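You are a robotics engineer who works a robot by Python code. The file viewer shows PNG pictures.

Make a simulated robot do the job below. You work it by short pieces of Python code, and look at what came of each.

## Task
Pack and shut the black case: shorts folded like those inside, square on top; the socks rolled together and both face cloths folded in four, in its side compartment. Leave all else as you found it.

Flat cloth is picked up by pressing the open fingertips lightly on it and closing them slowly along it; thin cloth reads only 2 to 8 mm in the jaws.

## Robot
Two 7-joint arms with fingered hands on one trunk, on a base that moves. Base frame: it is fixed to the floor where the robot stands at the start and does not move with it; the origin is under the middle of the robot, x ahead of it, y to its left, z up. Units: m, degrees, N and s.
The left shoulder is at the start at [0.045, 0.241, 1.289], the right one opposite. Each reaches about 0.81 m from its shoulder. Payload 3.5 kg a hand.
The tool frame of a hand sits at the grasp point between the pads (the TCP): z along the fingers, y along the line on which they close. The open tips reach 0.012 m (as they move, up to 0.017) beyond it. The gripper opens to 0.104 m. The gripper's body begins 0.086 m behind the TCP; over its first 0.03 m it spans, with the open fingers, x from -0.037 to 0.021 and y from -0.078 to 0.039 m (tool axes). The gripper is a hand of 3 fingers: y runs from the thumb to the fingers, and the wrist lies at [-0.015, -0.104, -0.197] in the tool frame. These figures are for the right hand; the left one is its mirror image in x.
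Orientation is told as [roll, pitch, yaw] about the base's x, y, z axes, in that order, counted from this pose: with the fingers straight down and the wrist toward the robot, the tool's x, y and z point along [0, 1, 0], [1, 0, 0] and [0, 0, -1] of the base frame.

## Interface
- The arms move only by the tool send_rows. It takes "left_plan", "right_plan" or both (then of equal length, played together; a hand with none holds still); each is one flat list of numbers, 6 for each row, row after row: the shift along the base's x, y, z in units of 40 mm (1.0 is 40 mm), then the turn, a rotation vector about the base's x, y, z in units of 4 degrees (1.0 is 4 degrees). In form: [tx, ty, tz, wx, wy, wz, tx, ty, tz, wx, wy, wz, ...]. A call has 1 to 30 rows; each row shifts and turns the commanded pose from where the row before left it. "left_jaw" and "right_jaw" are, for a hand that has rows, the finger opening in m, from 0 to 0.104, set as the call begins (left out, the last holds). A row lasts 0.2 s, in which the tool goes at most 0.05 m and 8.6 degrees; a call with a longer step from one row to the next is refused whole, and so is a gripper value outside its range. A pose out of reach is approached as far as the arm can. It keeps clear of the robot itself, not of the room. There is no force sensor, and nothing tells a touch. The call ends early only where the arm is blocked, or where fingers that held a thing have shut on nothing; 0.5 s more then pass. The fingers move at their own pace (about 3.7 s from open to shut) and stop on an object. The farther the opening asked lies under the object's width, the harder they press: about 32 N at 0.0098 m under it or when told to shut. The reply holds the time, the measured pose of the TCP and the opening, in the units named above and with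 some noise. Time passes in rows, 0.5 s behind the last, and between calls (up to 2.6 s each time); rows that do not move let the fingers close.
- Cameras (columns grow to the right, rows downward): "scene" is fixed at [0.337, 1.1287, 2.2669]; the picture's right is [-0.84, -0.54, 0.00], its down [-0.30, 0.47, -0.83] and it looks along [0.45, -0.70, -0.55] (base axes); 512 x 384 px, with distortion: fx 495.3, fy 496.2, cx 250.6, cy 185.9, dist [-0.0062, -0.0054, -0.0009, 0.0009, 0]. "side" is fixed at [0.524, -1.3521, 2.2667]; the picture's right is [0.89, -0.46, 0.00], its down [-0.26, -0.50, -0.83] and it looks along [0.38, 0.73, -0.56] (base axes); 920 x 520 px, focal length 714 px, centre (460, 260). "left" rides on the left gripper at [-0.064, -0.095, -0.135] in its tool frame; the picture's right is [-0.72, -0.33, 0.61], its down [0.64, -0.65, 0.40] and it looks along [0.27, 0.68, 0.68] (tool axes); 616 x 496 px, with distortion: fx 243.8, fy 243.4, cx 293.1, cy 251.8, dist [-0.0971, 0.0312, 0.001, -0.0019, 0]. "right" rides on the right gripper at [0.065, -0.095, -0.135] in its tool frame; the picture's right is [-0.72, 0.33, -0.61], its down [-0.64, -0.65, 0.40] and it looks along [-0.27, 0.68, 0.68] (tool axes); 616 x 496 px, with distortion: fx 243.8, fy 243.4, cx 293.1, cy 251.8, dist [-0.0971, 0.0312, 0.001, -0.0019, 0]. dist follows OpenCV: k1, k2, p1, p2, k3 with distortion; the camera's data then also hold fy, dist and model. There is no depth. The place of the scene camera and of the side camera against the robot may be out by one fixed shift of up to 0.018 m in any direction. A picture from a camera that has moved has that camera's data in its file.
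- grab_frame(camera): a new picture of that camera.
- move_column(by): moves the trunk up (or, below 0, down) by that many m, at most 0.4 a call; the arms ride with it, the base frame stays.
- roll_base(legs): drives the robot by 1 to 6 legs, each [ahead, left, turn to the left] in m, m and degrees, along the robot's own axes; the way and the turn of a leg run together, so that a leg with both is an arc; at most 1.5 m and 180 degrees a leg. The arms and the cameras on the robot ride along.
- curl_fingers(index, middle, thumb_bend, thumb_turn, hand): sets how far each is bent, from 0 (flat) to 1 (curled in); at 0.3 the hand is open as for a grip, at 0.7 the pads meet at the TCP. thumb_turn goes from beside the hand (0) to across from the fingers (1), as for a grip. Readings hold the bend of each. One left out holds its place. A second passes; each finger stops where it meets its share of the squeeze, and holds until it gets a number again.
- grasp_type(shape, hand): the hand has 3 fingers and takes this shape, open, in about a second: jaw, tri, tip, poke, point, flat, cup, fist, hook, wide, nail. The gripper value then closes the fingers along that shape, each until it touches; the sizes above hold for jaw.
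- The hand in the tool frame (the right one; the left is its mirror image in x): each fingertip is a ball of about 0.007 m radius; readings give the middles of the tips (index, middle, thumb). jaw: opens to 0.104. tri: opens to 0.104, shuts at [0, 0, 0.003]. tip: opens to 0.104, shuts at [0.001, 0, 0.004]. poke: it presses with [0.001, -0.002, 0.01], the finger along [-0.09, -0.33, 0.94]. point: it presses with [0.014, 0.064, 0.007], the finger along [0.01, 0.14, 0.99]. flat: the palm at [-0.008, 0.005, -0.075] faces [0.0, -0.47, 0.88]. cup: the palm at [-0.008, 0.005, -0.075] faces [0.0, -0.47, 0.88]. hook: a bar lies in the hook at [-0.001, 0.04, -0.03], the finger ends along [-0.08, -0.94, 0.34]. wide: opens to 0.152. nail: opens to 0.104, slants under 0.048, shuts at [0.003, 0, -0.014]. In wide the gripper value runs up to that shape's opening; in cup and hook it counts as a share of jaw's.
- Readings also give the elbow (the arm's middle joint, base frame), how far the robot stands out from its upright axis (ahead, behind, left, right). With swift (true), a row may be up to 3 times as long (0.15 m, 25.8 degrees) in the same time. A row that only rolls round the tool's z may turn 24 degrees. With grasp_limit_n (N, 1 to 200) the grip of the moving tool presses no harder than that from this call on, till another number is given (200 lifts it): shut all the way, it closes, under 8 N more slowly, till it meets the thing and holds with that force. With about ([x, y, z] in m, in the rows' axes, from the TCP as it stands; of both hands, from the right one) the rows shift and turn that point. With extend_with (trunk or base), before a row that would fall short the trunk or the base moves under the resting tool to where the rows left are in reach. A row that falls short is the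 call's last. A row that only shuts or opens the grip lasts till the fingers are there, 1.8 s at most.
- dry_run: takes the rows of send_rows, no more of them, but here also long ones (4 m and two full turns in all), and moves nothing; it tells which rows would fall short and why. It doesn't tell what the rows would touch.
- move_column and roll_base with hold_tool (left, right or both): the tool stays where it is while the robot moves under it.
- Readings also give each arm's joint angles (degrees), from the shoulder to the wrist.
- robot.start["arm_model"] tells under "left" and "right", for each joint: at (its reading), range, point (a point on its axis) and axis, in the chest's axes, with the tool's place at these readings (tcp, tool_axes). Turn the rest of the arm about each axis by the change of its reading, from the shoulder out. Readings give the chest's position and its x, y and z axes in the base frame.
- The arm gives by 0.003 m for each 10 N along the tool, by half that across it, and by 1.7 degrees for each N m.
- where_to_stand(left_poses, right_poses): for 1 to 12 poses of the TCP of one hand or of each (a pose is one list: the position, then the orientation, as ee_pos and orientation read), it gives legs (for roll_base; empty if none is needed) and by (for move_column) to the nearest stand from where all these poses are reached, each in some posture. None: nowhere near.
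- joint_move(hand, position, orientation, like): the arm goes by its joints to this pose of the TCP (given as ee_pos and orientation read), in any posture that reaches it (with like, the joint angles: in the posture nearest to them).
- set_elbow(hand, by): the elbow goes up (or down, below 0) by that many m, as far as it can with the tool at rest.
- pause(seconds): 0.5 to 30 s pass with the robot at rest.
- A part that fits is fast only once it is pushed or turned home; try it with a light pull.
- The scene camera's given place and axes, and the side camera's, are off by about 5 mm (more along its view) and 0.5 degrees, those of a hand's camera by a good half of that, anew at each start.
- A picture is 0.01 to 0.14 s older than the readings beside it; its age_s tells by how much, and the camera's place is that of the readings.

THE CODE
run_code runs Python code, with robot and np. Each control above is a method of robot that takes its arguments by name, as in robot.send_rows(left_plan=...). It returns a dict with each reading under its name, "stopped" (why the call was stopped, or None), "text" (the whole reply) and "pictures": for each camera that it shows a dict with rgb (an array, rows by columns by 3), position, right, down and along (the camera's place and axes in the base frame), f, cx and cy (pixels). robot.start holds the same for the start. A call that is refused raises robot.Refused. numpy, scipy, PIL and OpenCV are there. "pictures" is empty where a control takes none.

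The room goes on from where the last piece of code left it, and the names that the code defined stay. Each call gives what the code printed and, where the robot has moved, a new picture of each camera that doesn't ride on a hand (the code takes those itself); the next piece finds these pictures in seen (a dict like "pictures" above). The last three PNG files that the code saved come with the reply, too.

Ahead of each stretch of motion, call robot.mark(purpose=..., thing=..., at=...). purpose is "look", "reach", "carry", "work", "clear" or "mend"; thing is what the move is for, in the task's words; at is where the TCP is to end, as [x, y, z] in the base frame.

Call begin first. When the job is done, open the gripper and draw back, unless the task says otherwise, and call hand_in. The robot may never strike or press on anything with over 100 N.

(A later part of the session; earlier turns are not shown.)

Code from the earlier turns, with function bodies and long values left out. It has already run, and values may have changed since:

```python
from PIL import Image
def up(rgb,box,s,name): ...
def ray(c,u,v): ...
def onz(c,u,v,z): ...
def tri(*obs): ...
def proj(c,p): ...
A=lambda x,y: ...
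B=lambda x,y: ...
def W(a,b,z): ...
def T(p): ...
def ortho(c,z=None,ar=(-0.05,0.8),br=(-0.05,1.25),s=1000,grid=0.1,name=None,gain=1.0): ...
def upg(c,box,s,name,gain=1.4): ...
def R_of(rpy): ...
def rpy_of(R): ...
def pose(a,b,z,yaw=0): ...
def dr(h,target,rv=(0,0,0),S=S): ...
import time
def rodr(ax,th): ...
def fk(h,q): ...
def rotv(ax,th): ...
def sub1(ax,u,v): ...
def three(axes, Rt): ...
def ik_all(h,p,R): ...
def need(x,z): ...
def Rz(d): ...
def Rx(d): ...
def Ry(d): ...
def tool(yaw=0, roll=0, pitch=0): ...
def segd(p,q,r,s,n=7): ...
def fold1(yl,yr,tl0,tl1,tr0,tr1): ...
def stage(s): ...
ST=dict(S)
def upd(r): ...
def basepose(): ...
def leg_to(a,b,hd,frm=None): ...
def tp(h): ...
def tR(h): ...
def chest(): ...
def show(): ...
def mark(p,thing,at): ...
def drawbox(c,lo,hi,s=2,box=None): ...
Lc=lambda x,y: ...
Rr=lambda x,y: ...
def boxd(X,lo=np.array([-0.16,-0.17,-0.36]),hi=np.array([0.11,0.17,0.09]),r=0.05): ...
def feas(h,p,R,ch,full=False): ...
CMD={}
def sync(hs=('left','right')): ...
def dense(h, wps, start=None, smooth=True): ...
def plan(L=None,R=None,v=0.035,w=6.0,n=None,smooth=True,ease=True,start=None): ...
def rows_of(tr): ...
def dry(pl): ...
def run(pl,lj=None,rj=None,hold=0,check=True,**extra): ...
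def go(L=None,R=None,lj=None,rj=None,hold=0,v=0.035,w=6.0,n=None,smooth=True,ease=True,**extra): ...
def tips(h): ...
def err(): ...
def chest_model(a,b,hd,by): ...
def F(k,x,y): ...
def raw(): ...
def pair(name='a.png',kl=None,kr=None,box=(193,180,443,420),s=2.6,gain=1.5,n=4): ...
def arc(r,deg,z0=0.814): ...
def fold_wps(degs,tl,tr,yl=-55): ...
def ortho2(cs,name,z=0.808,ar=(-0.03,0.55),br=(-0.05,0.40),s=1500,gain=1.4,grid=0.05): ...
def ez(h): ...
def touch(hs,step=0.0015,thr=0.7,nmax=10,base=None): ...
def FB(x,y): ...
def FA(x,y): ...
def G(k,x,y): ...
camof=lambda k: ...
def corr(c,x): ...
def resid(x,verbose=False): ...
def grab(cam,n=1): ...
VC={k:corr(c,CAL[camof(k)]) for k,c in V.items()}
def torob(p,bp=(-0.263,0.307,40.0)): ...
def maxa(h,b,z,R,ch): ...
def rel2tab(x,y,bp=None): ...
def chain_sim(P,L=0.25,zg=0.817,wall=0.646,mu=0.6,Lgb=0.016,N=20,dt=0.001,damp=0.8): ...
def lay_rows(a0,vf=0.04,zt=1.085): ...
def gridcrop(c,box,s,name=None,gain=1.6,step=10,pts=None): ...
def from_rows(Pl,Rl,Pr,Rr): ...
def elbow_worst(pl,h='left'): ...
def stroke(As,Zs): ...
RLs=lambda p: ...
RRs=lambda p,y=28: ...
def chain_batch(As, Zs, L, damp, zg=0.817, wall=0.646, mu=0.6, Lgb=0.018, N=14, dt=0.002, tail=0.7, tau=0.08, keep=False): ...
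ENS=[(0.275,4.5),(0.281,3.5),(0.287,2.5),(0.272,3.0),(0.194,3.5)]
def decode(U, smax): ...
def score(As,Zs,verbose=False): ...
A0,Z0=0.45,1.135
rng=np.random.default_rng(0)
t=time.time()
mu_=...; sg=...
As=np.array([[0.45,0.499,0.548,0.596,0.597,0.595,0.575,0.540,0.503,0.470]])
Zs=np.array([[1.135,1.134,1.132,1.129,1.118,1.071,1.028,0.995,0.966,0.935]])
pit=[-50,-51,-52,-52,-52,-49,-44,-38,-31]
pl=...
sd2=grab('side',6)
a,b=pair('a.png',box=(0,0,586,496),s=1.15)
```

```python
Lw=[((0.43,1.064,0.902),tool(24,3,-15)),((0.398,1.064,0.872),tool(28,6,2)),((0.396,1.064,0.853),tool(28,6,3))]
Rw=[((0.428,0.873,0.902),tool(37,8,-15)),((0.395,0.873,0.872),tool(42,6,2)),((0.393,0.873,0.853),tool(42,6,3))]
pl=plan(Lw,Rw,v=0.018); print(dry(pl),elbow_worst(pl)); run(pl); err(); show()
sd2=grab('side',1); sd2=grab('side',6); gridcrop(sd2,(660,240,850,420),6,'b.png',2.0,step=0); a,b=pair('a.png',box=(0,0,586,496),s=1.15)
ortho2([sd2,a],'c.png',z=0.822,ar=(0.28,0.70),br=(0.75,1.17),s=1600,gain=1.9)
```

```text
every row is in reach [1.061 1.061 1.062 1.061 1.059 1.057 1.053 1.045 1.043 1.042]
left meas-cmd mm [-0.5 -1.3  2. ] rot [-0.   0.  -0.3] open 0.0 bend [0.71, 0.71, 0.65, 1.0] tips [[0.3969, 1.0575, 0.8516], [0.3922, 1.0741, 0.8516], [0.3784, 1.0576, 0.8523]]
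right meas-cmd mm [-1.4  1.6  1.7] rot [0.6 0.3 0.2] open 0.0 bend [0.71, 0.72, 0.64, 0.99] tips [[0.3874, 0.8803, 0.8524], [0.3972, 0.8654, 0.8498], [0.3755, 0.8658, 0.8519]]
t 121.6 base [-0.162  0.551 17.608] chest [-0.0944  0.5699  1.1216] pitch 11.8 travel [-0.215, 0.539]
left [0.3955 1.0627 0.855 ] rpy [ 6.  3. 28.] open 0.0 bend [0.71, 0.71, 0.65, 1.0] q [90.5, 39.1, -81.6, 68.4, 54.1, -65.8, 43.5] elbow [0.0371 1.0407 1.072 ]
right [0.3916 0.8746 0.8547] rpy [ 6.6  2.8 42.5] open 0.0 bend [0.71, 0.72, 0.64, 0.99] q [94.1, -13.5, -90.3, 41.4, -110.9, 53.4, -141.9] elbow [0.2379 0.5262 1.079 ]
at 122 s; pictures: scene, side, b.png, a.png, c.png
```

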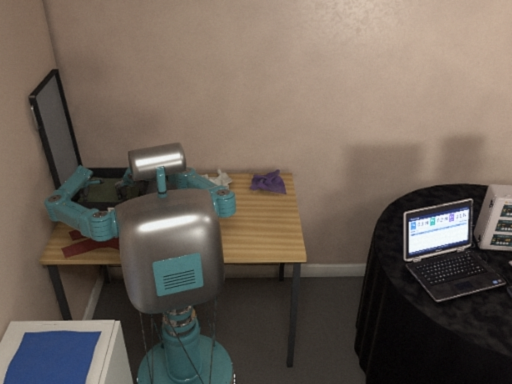

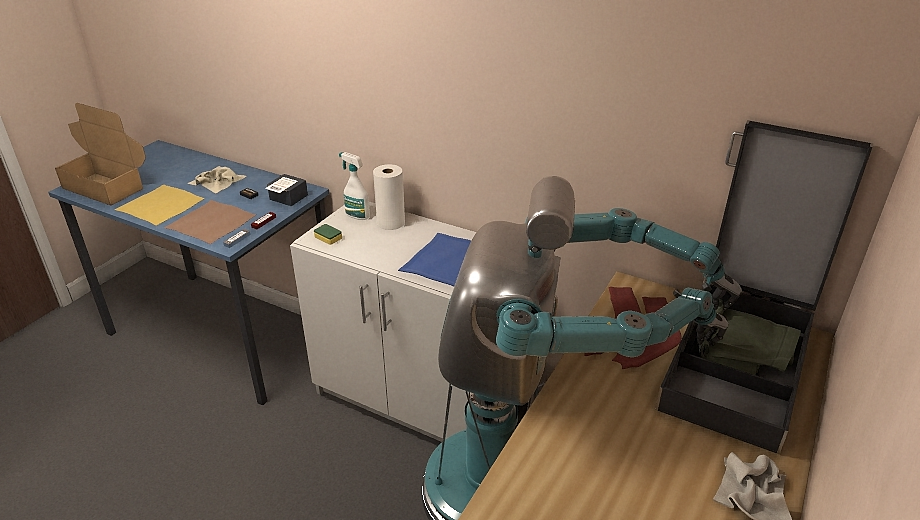

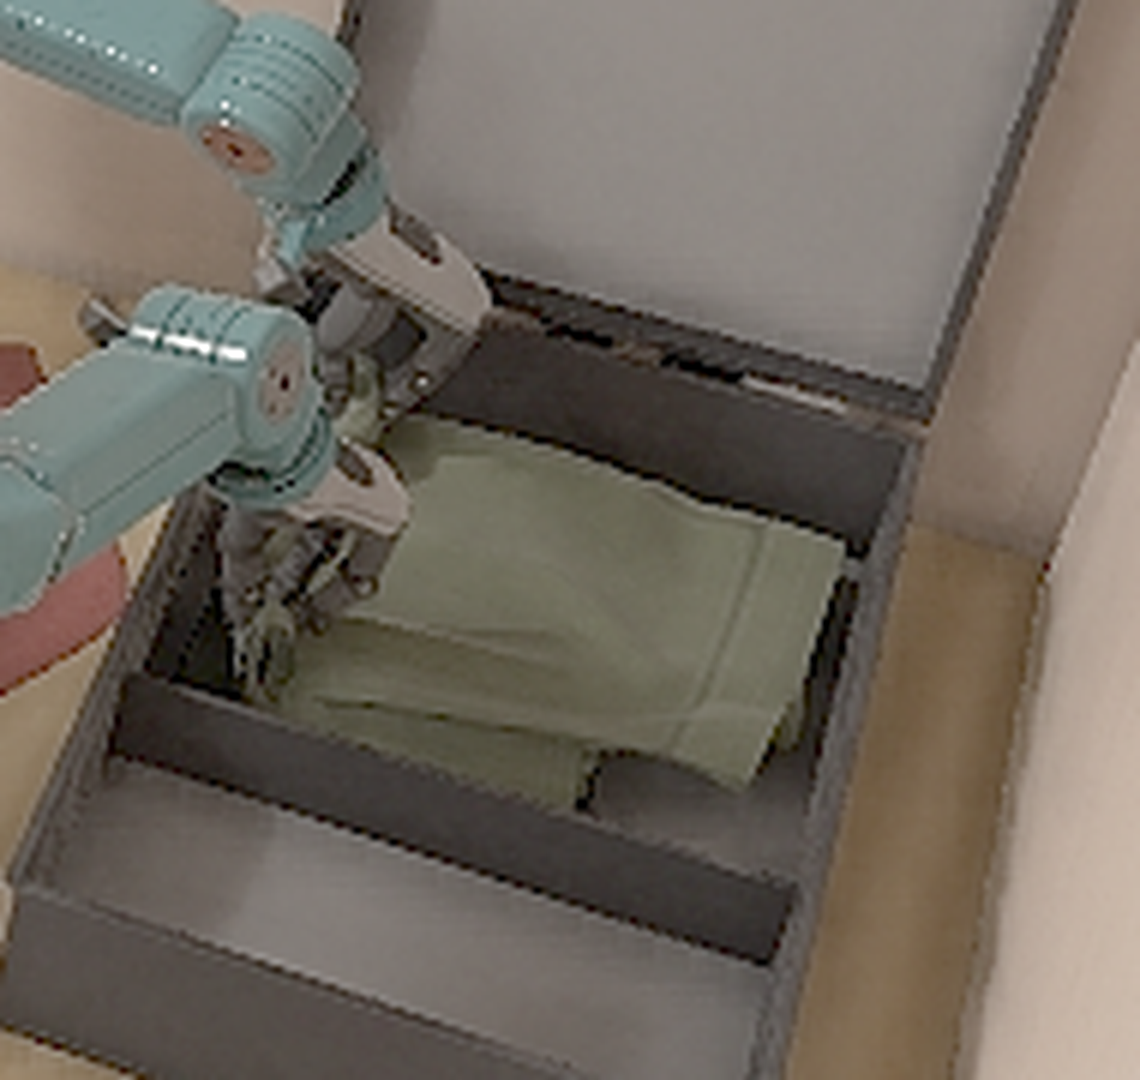

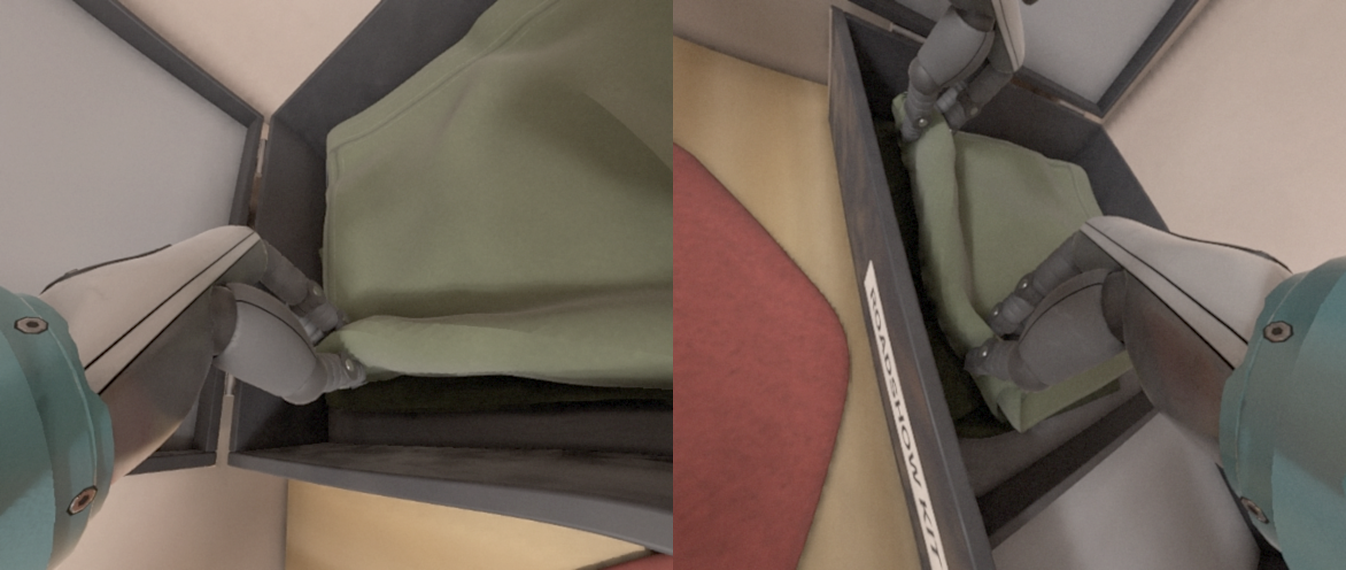

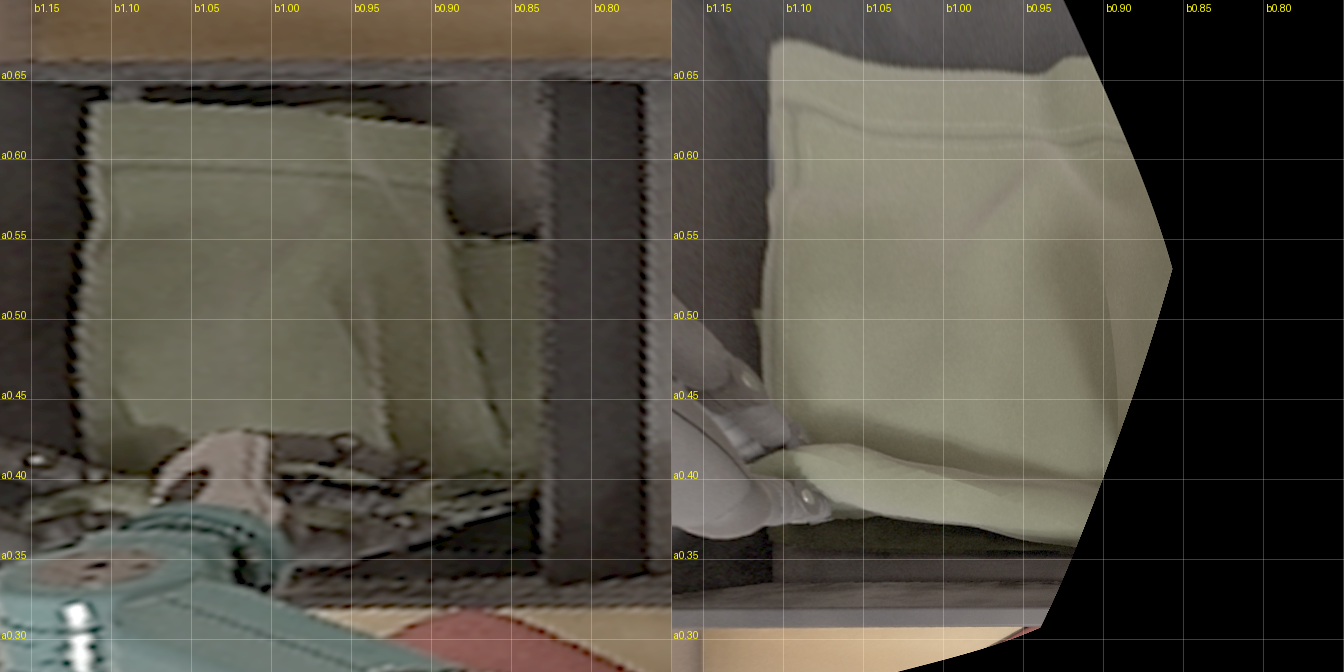

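```python
mark('clear','shorts',(0.39,1.05,0.93))
Lw=[((0.404,1.064,0.862),None),((0.402,1.062,0.885),None),((0.385,1.05,0.93),None)]
Rw=[((0.400,0.876,0.862),None),((0.398,0.876,0.885),None),((0.382,0.87,0.93),None)]
go(Lw,Rw,v=[0.003,0.012,0.025],lj=0.028,rj=0.028); err()
sd2=grab('side',1); sd2=grab('side',6); gridcrop(sd2,(660,240,850,420),6,'b.png',2.0,step=0); a,b=pair('a.png',box=(0,0,586,496),s=1.15)
ortho2([sd2,a],'c.png',z=0.826,ar=(0.28,0.70),br=(0.75,1.17),s=1600,gain=1.9)
```

```text
left meas-cmd mm [-1.1 -0.2  0.3] rot [ 0.  -0.1 -0.3] open 0.0281 bend [0.59, 0.59, 0.59, 1.0] tips [[0.4045, 1.0546, 0.9247], [0.397, 1.0711, 0.9266], [0.3641, 1.0395, 0.9291]]
right meas-cmd mm [-0.4  0.1  0.6] rot [0.3 0.1 0.1] open 0.0314 bend [0.59, 0.59, 0.58, 1.0] tips [[0.3923, 0.889, 0.926], [0.4039, 0.8759, 0.9249], [0.3644, 0.8548, 0.9284]]
at 124 s; pictures: scene, side, b.png, a.png, c.png
```

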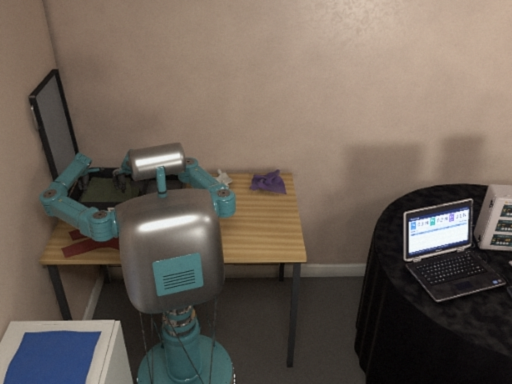

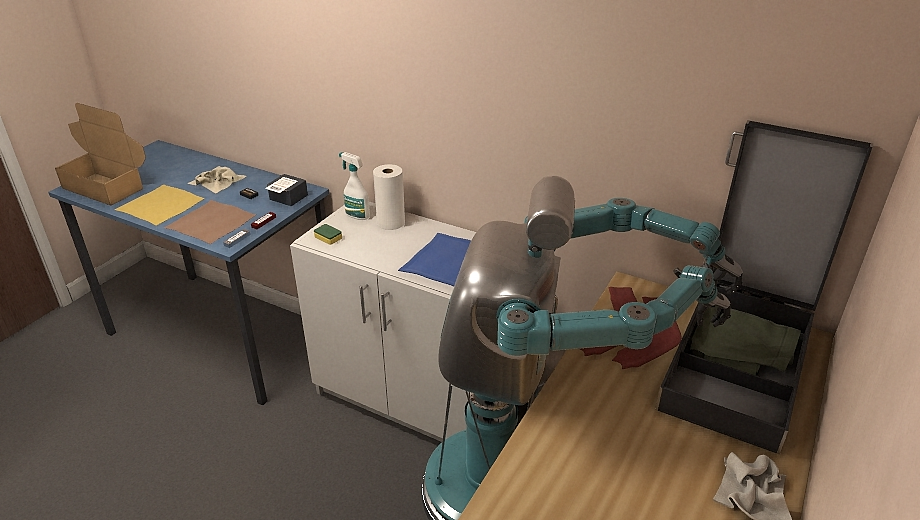

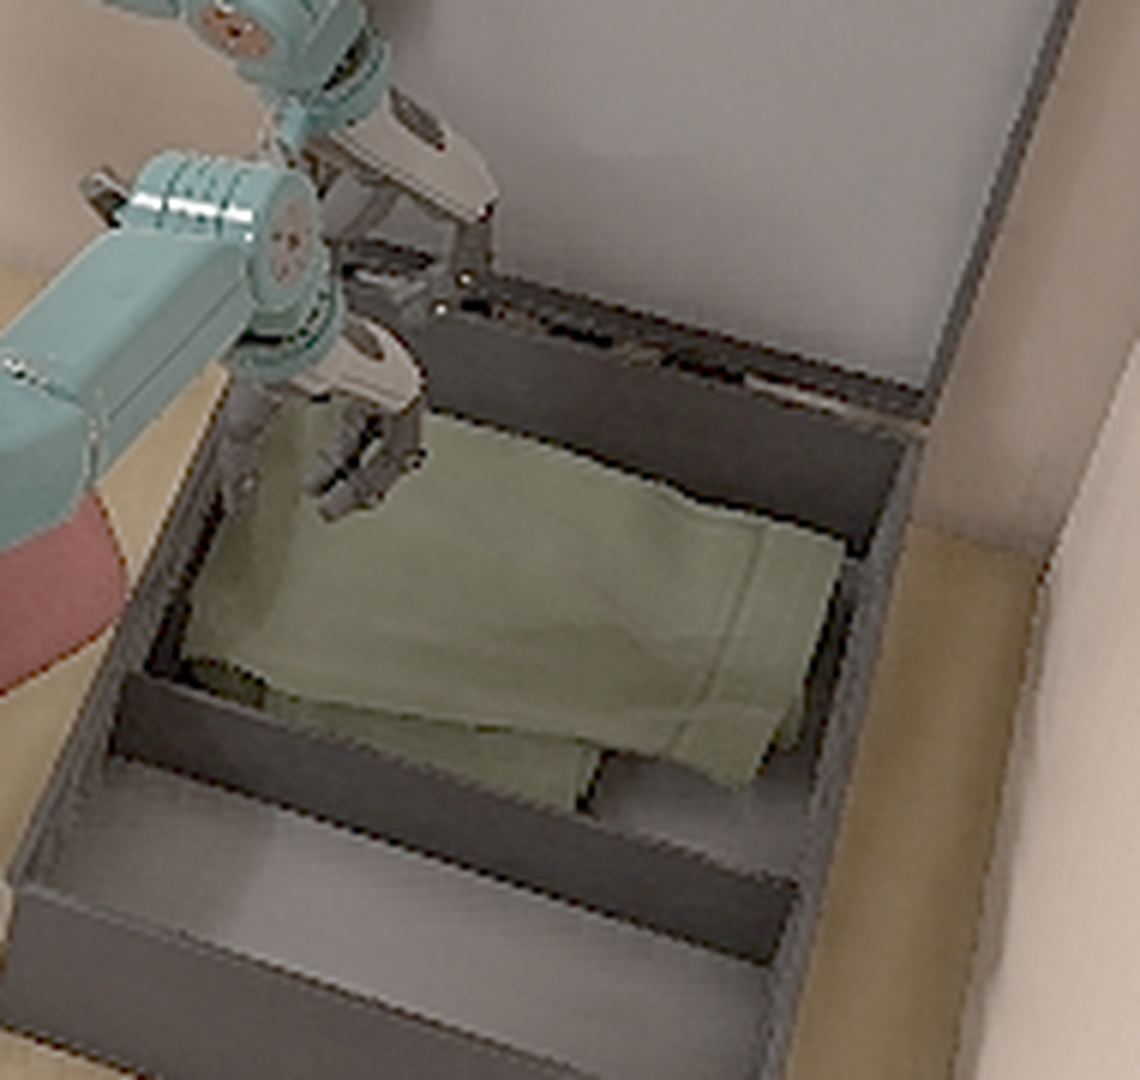

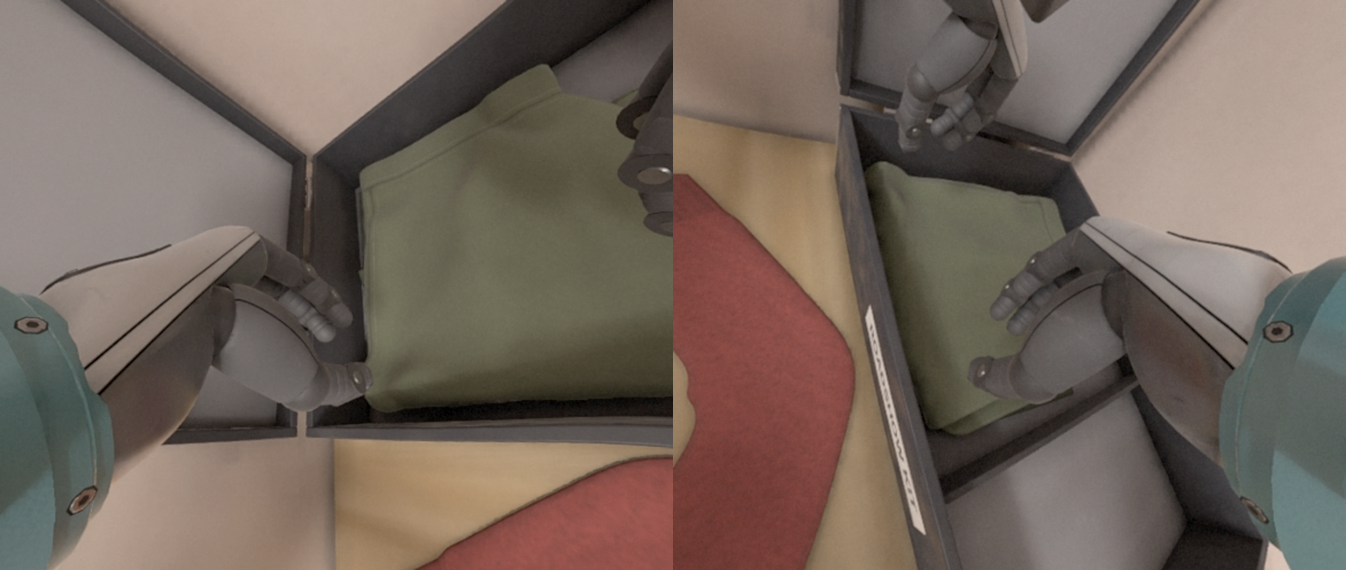

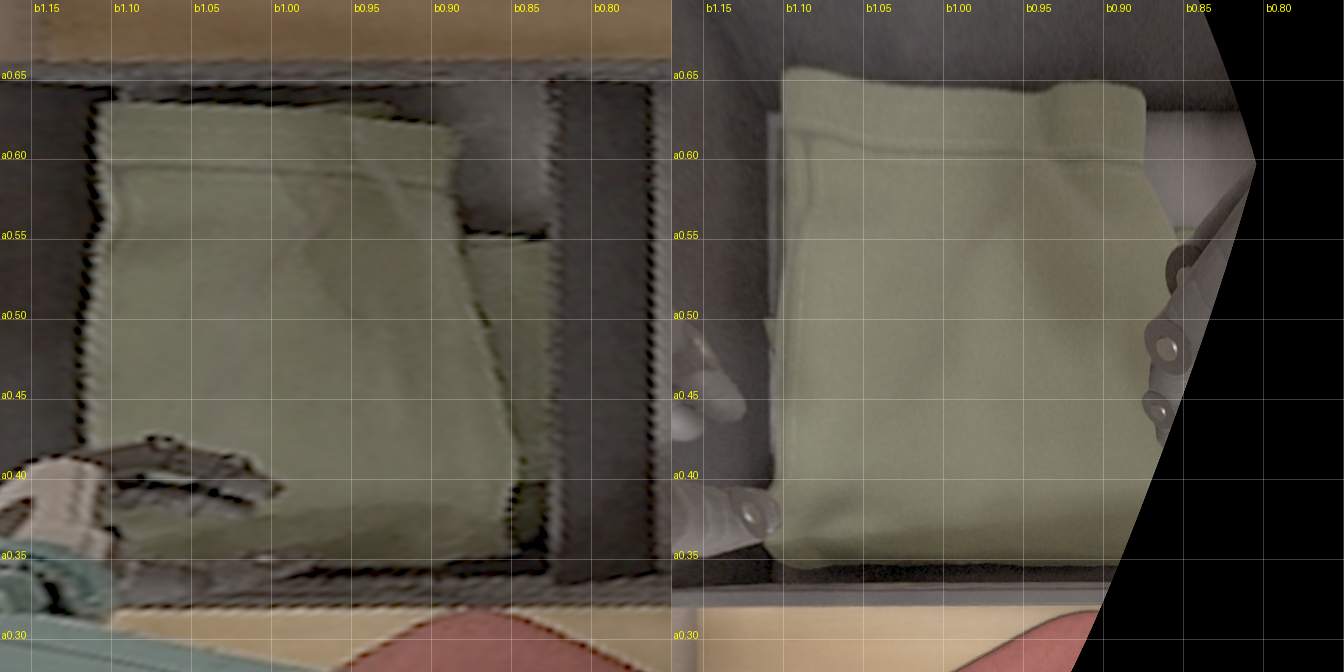

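```python
mark('reach','socks',(0.19,1.052,0.814))
Lw=[((0.30,1.05,0.945),tool(28,2,0)),((0.195,1.05,0.885),tool(30,0,-1))]
Rw=[((0.30,0.81,0.945),tool(52,2,0)),((0.205,0.745,0.885),tool(66,0,-1))]
pl=plan(Lw,Rw); print(dry(pl),elbow_worst(pl)); run(pl,lj=0.045,rj=0.045); show()
sd2=grab('side',4); a,b=pair('a.png',box=(0,0,586,496),s=1.15)
ims=[ortho(c,z=0.803,ar=(-0.02,0.36),br=(0.6,1.2),s=1100,grid=0.05,gain=1.3) for c in (VC['l0'],VC['sd'],a,b)]
im=Image.new('RGB',(1320,836)); [im.paste(x,(660*(i%2),418*(i//2))) for i,x in enumerate(ims)]; im.save('b.png')
ortho(VC['r1'],z=0.803,ar=(-0.02,0.36),br=(0.6,1.2),s=2200,grid=0.05,gain=1.3,name='c.png')
```

```text
every row is in reach [1.05  1.059 1.074 1.088 1.098 1.104 1.107 1.108 1.108]
t 125.9 base [-0.162  0.551 17.608] chest [-0.0944  0.57    1.1219] pitch 11.8 travel [-0.215, 0.539]
left [0.1938 1.0496 0.8852] rpy [ 0.  -1.1 29.6] open 0.0436 bend [0.52, 0.53, 0.53, 1.0] q [85.6, 81.3, -80.4, 125.4, 50.4, -66.6, 64.4] elbow [-0.1688  1.1072  1.102 ]
right [0.2044 0.7447 0.8856] rpy [ 0.1 -1.2 65.9] open 0.0452 bend [0.53, 0.53, 0.52, 1.0] q [99.7, 15.1, -95.5, 119.1, -128.9, 66.2, -115.2] elbow [0.2969 0.3891 1.104 ]
at 126 s; pictures: scene, side, a.png, b.png, c.png
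```

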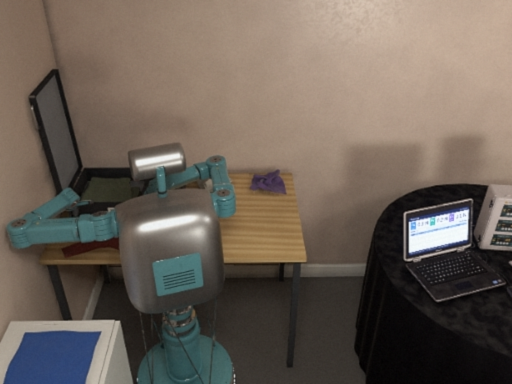

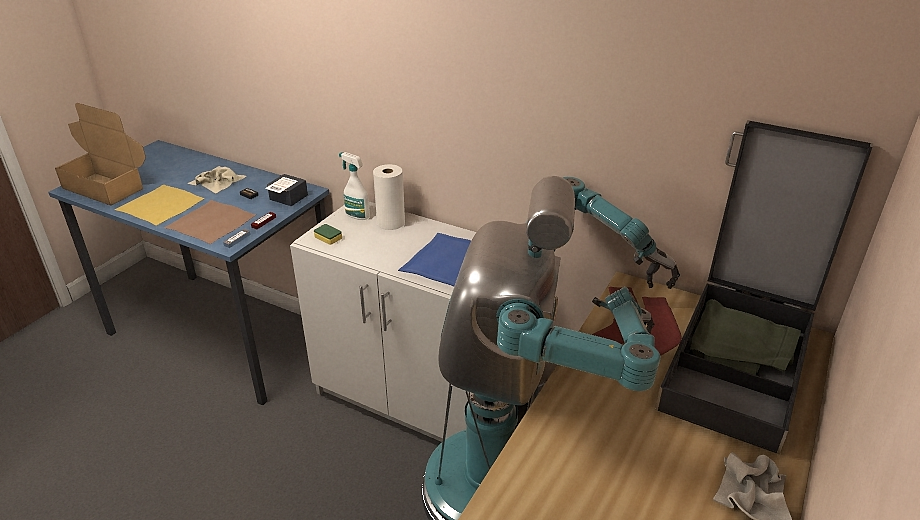

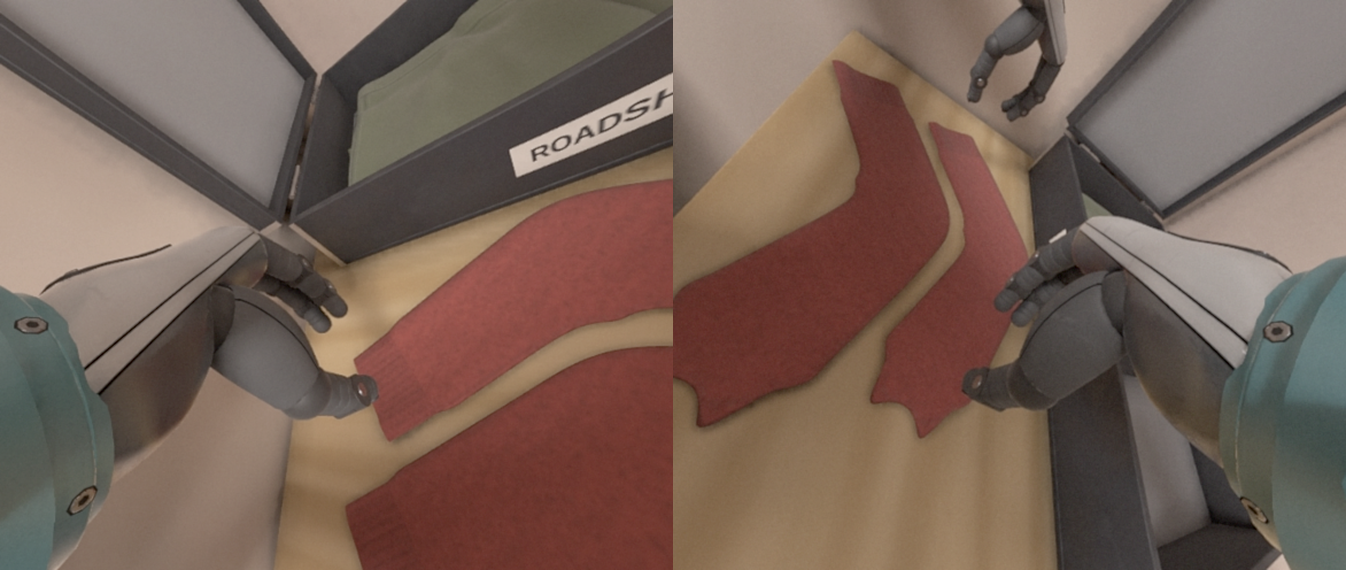

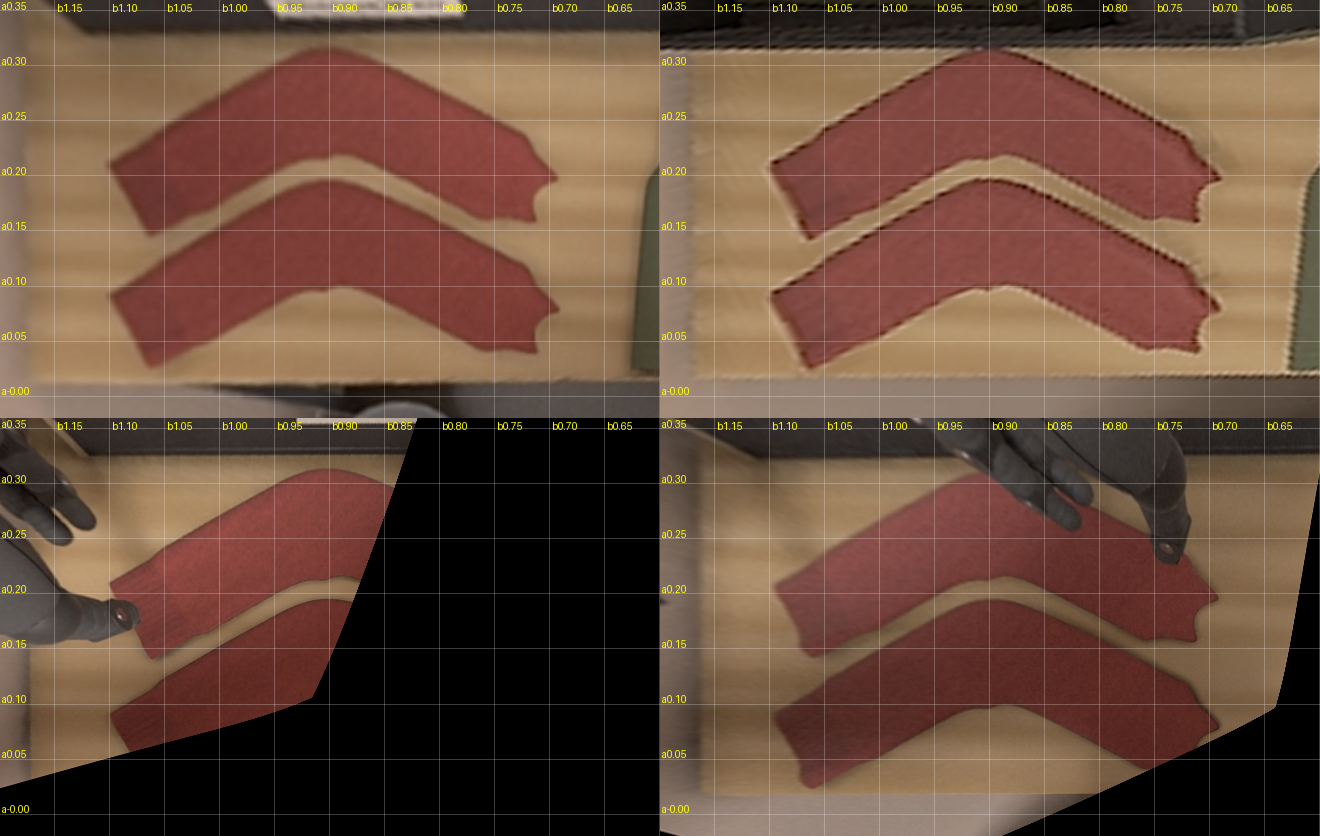

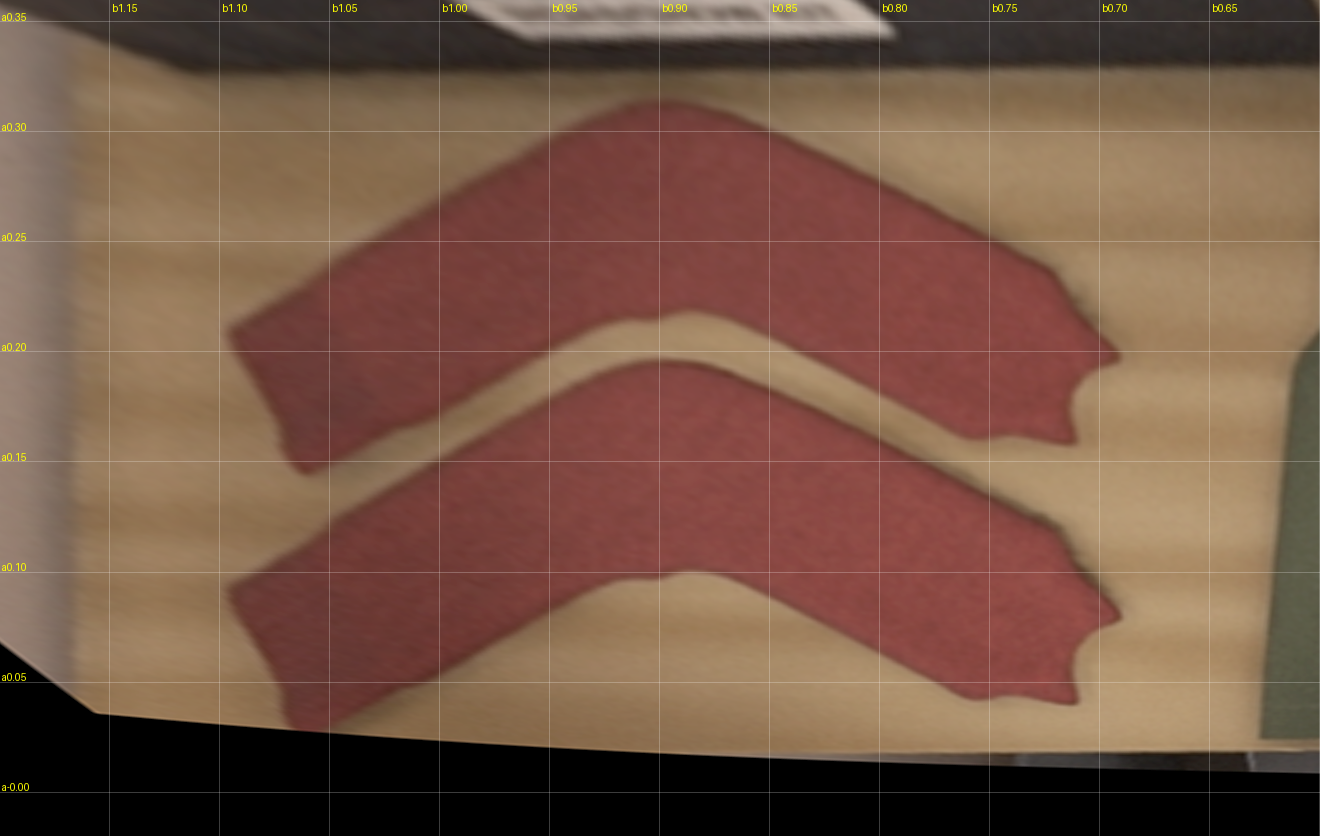

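```python
pl=plan([((0.192,1.052,0.83),tool(29,0,-1)),((0.192,1.052,0.817),None)],[((0.2075,0.752,0.83),tool(65,0,-1)),((0.2075,0.752,0.817),None)],v=[0.022,0.008]); print(elbow_worst(pl)); run(pl); err()
touch(['left','right'],step=0.0015,thr=1.1); err()
yr=CMD['right'][1][:,1].copy(); yr[2]=0
go([(CMD['left'][0]-[0,0,0.0003],None)],[(CMD['right'][0]+0.018*yr-[0,0,0.0003],None)],n=8,ease=False,lj=0.0,rj=0.0,hold=2); err()
a,b=pair('a.png',box=(100,100,586,496),s=1.35)
p0L=CMD['left'][0].copy(); p0R=CMD['right'][0].copy()
Lw=[(p0L+[-0.008,0,0.04],None),(p0L+[-0.045,0,0.068],None),(p0L+[-0.09,0,0.06],None),(p0L+[-0.118,0,0.02],None)]
Rw=[(p0R+[-0.008,0.002,0.036],None),(p0R+[-0.045,0.002,0.06],None),(p0R+[-0.09,0.002,0.053],None),(p0R+[-0.118,0,0.02],None)]
pl=plan(Lw,Rw,v=0.02); print(dry(pl),elbow_worst(pl))
```

```text
[1.108 1.108 1.108 1.108 1.108 1.108]
left meas-cmd mm [-1.  -0.4  0.1] rot [0.  0.  0.2] open 0.0436 bend [0.52, 0.53, 0.53, 1.0] tips [[0.2202, 1.0612, 0.8139], [0.2111, 1.0755, 0.8136], [0.1652, 1.0375, 0.8136]]
right meas-cmd mm [0.1 0.  0.5] rot [-0.   0.1  0.1] open 0.0452 bend [0.53, 0.53, 0.52, 1.0] tips [[0.2144, 0.7809, 0.8146], [0.2299, 0.7737, 0.815], [0.1948, 0.7245, 0.8141]]
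  left cmd 0.8155 give 0.5 lowtip [0.8129 0.8126 0.8126]
  right cmd 0.8155 give -0.0 lowtip [0.8131 0.8135 0.8126]
  left cmd 0.814 give 0.8 lowtip [0.8117 0.8114 0.8114]
  right cmd 0.814 give 0.1 lowtip [0.8117 0.8121 0.8112]
  left cmd 0.8125 give 0.8 lowtip [0.8103 0.81   0.8098]
  right cmd 0.8125 give 0.4 lowtip [0.8105 0.8109 0.81  ]
  left cmd 0.811 give 2.1 lowtip [0.8101 0.8098 0.8096]
  right cmd 0.811 give 2.0 lowtip [0.8106 0.8111 0.8101]
left meas-cmd mm [-0.8 -0.3  2.2] rot [ 0.  -0.1  0.2] open 0.0446 bend [0.52, 0.53, 0.52, 1.0] tips [[0.2204, 1.0612, 0.8101], [0.2113, 1.0755, 0.8098], [0.1653, 1.0376, 0.8096]]
right meas-cmd mm [ 0.1 -0.1  2.5] rot [0.  0.1 0.1] open 0.0446 bend [0.53, 0.53, 0.54, 1.0] tips [[0.2145, 0.7807, 0.8106], [0.23, 0.7735, 0.8111], [0.1948, 0.7244, 0.8101]]
left meas-cmd mm [-0.7 -1.1  2.9] rot [-0.  -0.1  0.2] open 0.0 bend [0.7, 0.72, 0.69, 1.0] tips [[0.1959, 1.0459, 0.8097], [0.1875, 1.0606, 0.8098], [0.1809, 1.0467, 0.8102]]
right meas-cmd mm [-1.2 -0.4  3.2] rot [0.1 0.2 0.1] open 0.0 bend [0.69, 0.71, 0.7, 1.0] tips [[0.2106, 0.7748, 0.8088], [0.2249, 0.7679, 0.8096], [0.2106, 0.7597, 0.8093]]
right hand would fall short: row 9, 10, 11 (row 9: the arm would meet the robot's body; short by 0.011 m and 0.0 degrees; the last pose is in reach with the trunk moved by 0.05 m; with extend_with the robot looks for a place from which the rows are in reach) [1.107 1.107 1.107 1.107 1.105 1.101 1.097 1.09  1.085 1.082 1.082 1.083]
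at 132 s; pictures: scene, side, a.png
```

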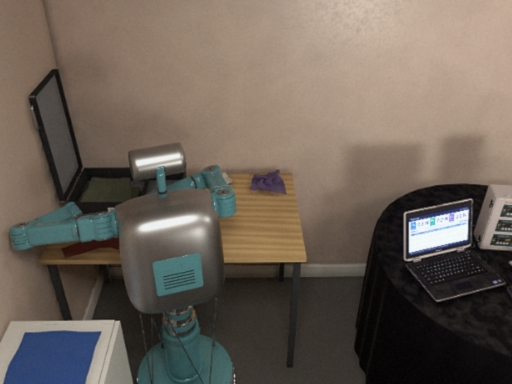

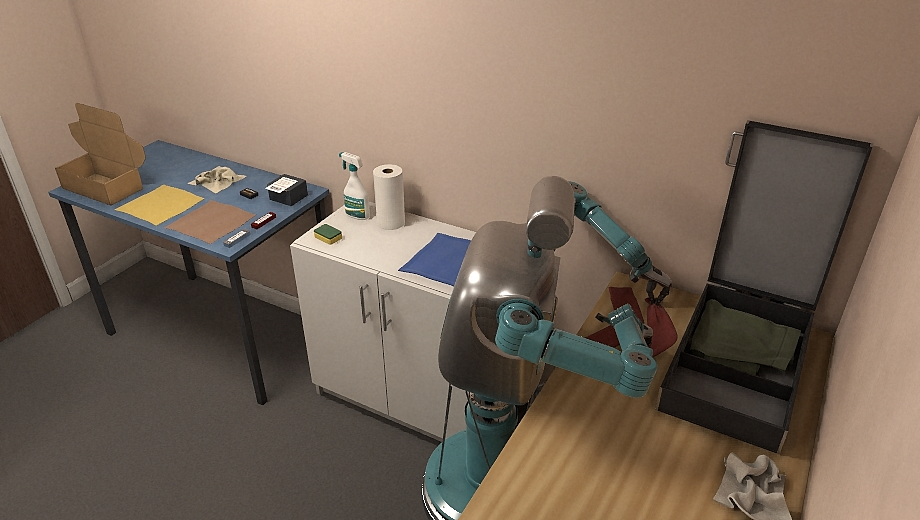

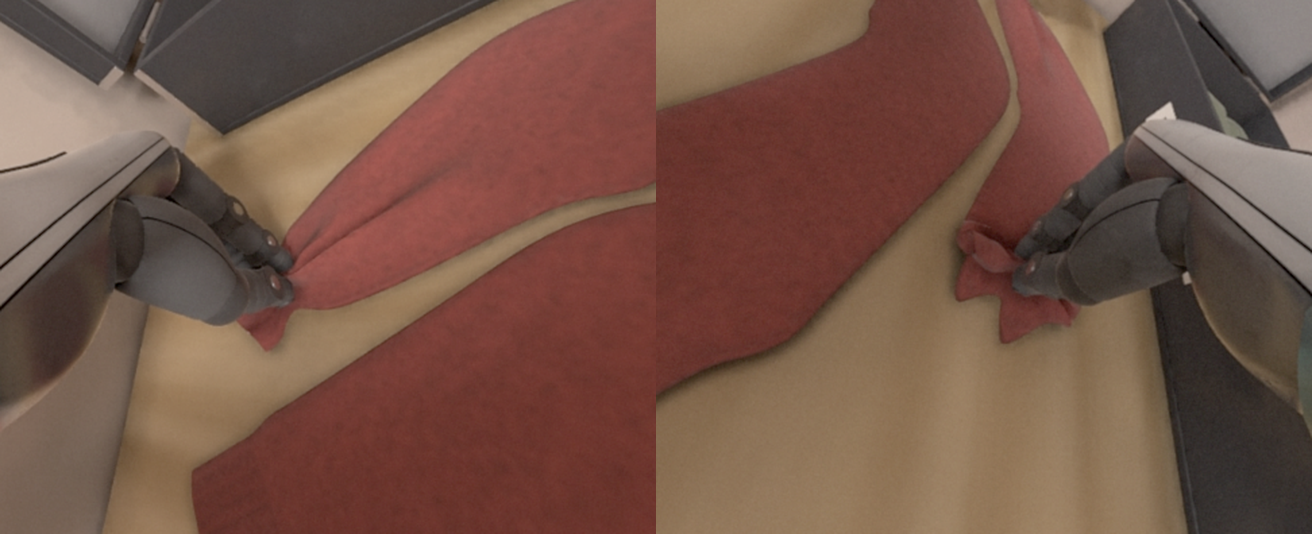

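```python
mark('carry','socks',tuple(p0L+[-0.118,0,0.012]))
Lw=[(p0L+[-0.008,0,0.04],None),(p0L+[-0.045,0,0.068],None),(p0L+[-0.09,0,0.06],None),(p0L+[-0.118,0,0.014],None)]
Rw=[(p0R+[-0.008,0.002,0.036],tool(65,3,0)),(p0R+[-0.045,0.002,0.06],tool(65,9,0)),(p0R+[-0.09,0.002,0.053],tool(65,15,0)),(p0R+[-0.118,0,0.014],tool(65,17,0))]
pl=plan(Lw,Rw,v=0.017); print(dry(pl),elbow_worst(pl)); run(pl); err()
sd2=grab('side',4); a,b=pair('a.png',box=(0,0,586,496),s=1.15)
def orthoV(cs,name,z=0.804,ar=(-0.02,0.30),br=(0.6,1.2),s=1500,gain=1.3):
    ims=[ortho(c,z=z,ar=ar,br=br,s=s,grid=0.05,gain=gain) for c in cs]
    im=Image.new('RGB',(ims[0].width,sum(i.height for i in ims))); [im.paste(x,(0,x.height*i)) for i,x in enumerate(ims)]; im.save(name)
orthoV([a,b],'b.png')
```

```text
every row is in reach [1.107 1.107 1.107 1.107 1.106 1.105 1.102 1.099 1.094 1.089 1.085 1.082 1.082 1.084 1.085]
left meas-cmd mm [-0.4 -0.   0.9] rot [ 0.  -0.1  0.2] open 0.0 bend [0.7, 0.71, 0.69, 1.0] tips [[0.0791, 1.0467, 0.8217], [0.0698, 1.0617, 0.8218], [0.0632, 1.0478, 0.8222]]
right meas-cmd mm [-0.4 -0.3  0.3] rot [ 0.1 -0.   0. ] open 0.0 bend [0.69, 0.71, 0.7, 1.0] tips [[0.0922, 0.7753, 0.8218], [0.1061, 0.7686, 0.818], [0.0922, 0.7603, 0.8206]]
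at 135 s; pictures: scene, side, a.png, b.png
```

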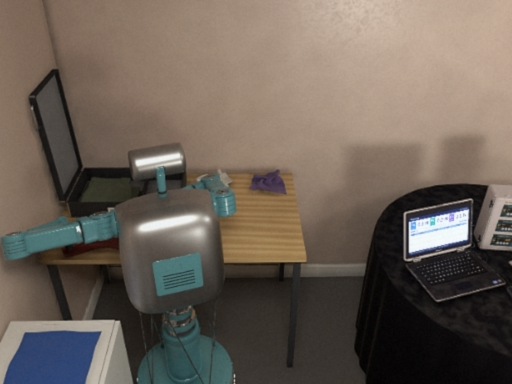

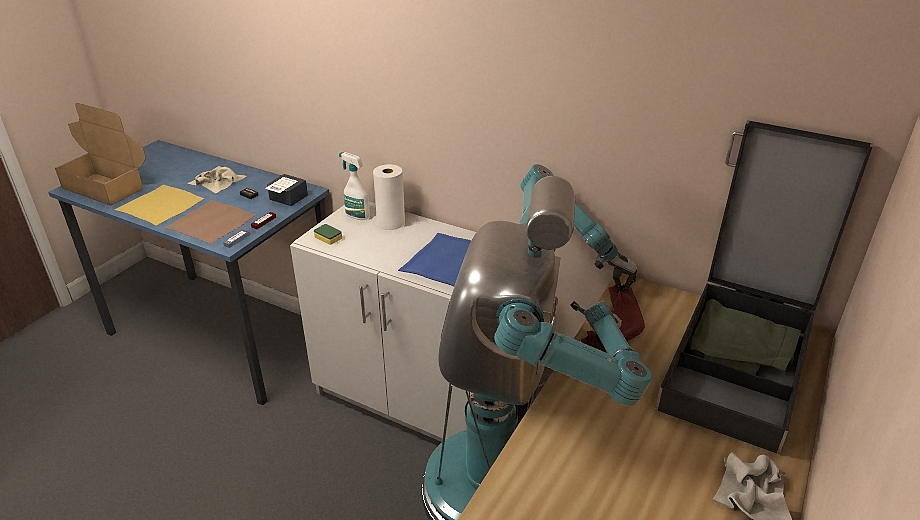

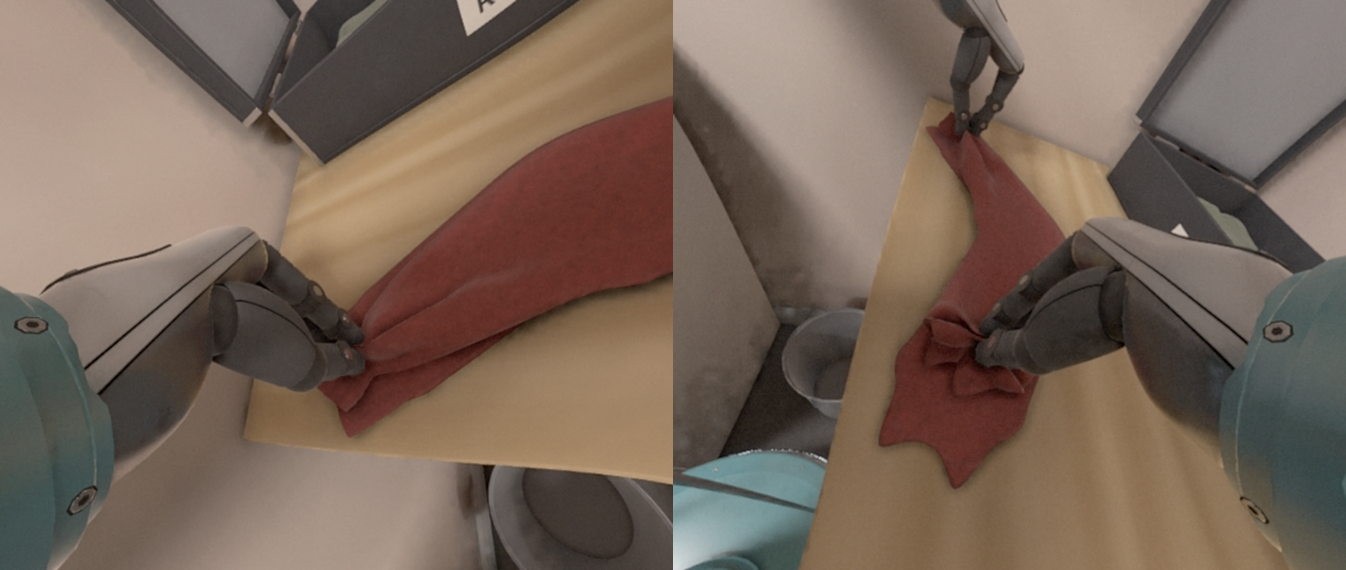

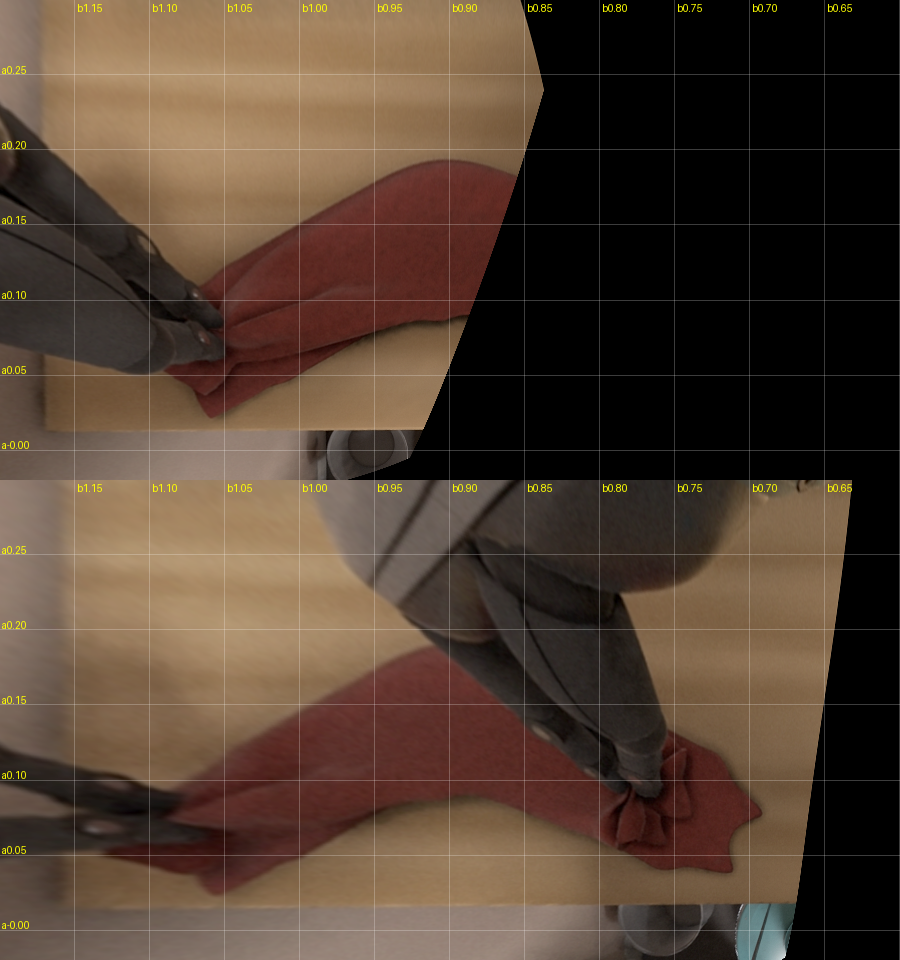

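```python
mark('clear','socks',tuple(p0L+[-0.118,0,0.05]))
def tipz(h,R,tp_=None):
    return (np.array(ST[h+'_fingertips'] if tp_ is None else tp_)@R.T)[:,2]
RR=tool(65,11,-1.5); zR=0.8116-tipz('right',RR).min(); zL=0.8116-tipz('left',CMD['left'][1]).min(); print(zL,zR)
pL=CMD['left'][0].copy(); pL[2]=zL-0.0005; pL[0]+=0.001; pR=CMD['right'][0].copy(); pR[2]=zR-0.0005; pR[0]+=0.003
go([(pL,None)],[(pR,RR)],n=2,ease=False); err()
yr=RR[:,1].copy(); yr[2]=0
go([(pL,None)],[(pR-0.022*yr,None)],n=8,ease=False,lj=0.045,rj=0.045,hold=1); err()
a,b=pair('a.png',box=(0,0,586,496),s=1.15); orthoV([a,b],'b.png')
```

```text
0.8154610107169479 0.8176120083942041
left meas-cmd mm [-0.7 -0.1  1.4] rot [-0.   0.   0.2] open 0.0 bend [0.7, 0.71, 0.69, 1.0] tips [[0.0799, 1.0466, 0.8125], [0.0706, 1.0616, 0.8126], [0.0639, 1.0476, 0.813]]
right meas-cmd mm [-0.9 -0.   1.5] rot [ 0.3  0.1 -0.2] open 0.0 bend [0.69, 0.71, 0.7, 1.0] tips [[0.0952, 0.7755, 0.8148], [0.1093, 0.7686, 0.8126], [0.0951, 0.7605, 0.8139]]
left meas-cmd mm [-0.5 -0.   1. ] rot [-0.   0.   0.2] open 0.0452 bend [0.52, 0.53, 0.52, 1.0] tips [[0.1037, 1.0615, 0.8127], [0.0951, 1.0762, 0.8122], [0.0477, 1.0378, 0.8122]]
right meas-cmd mm [ 8.7 19.8  1. ] rot [ 0.3  0.2 -0.2] open 0.0455 bend [0.53, 0.52, 0.52, 1.0] tips [[0.1058, 0.7971, 0.8162], [0.1211, 0.7907, 0.8134], [0.0858, 0.7409, 0.8144]]
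at 138 s; pictures: scene, side, a.png, b.png
```

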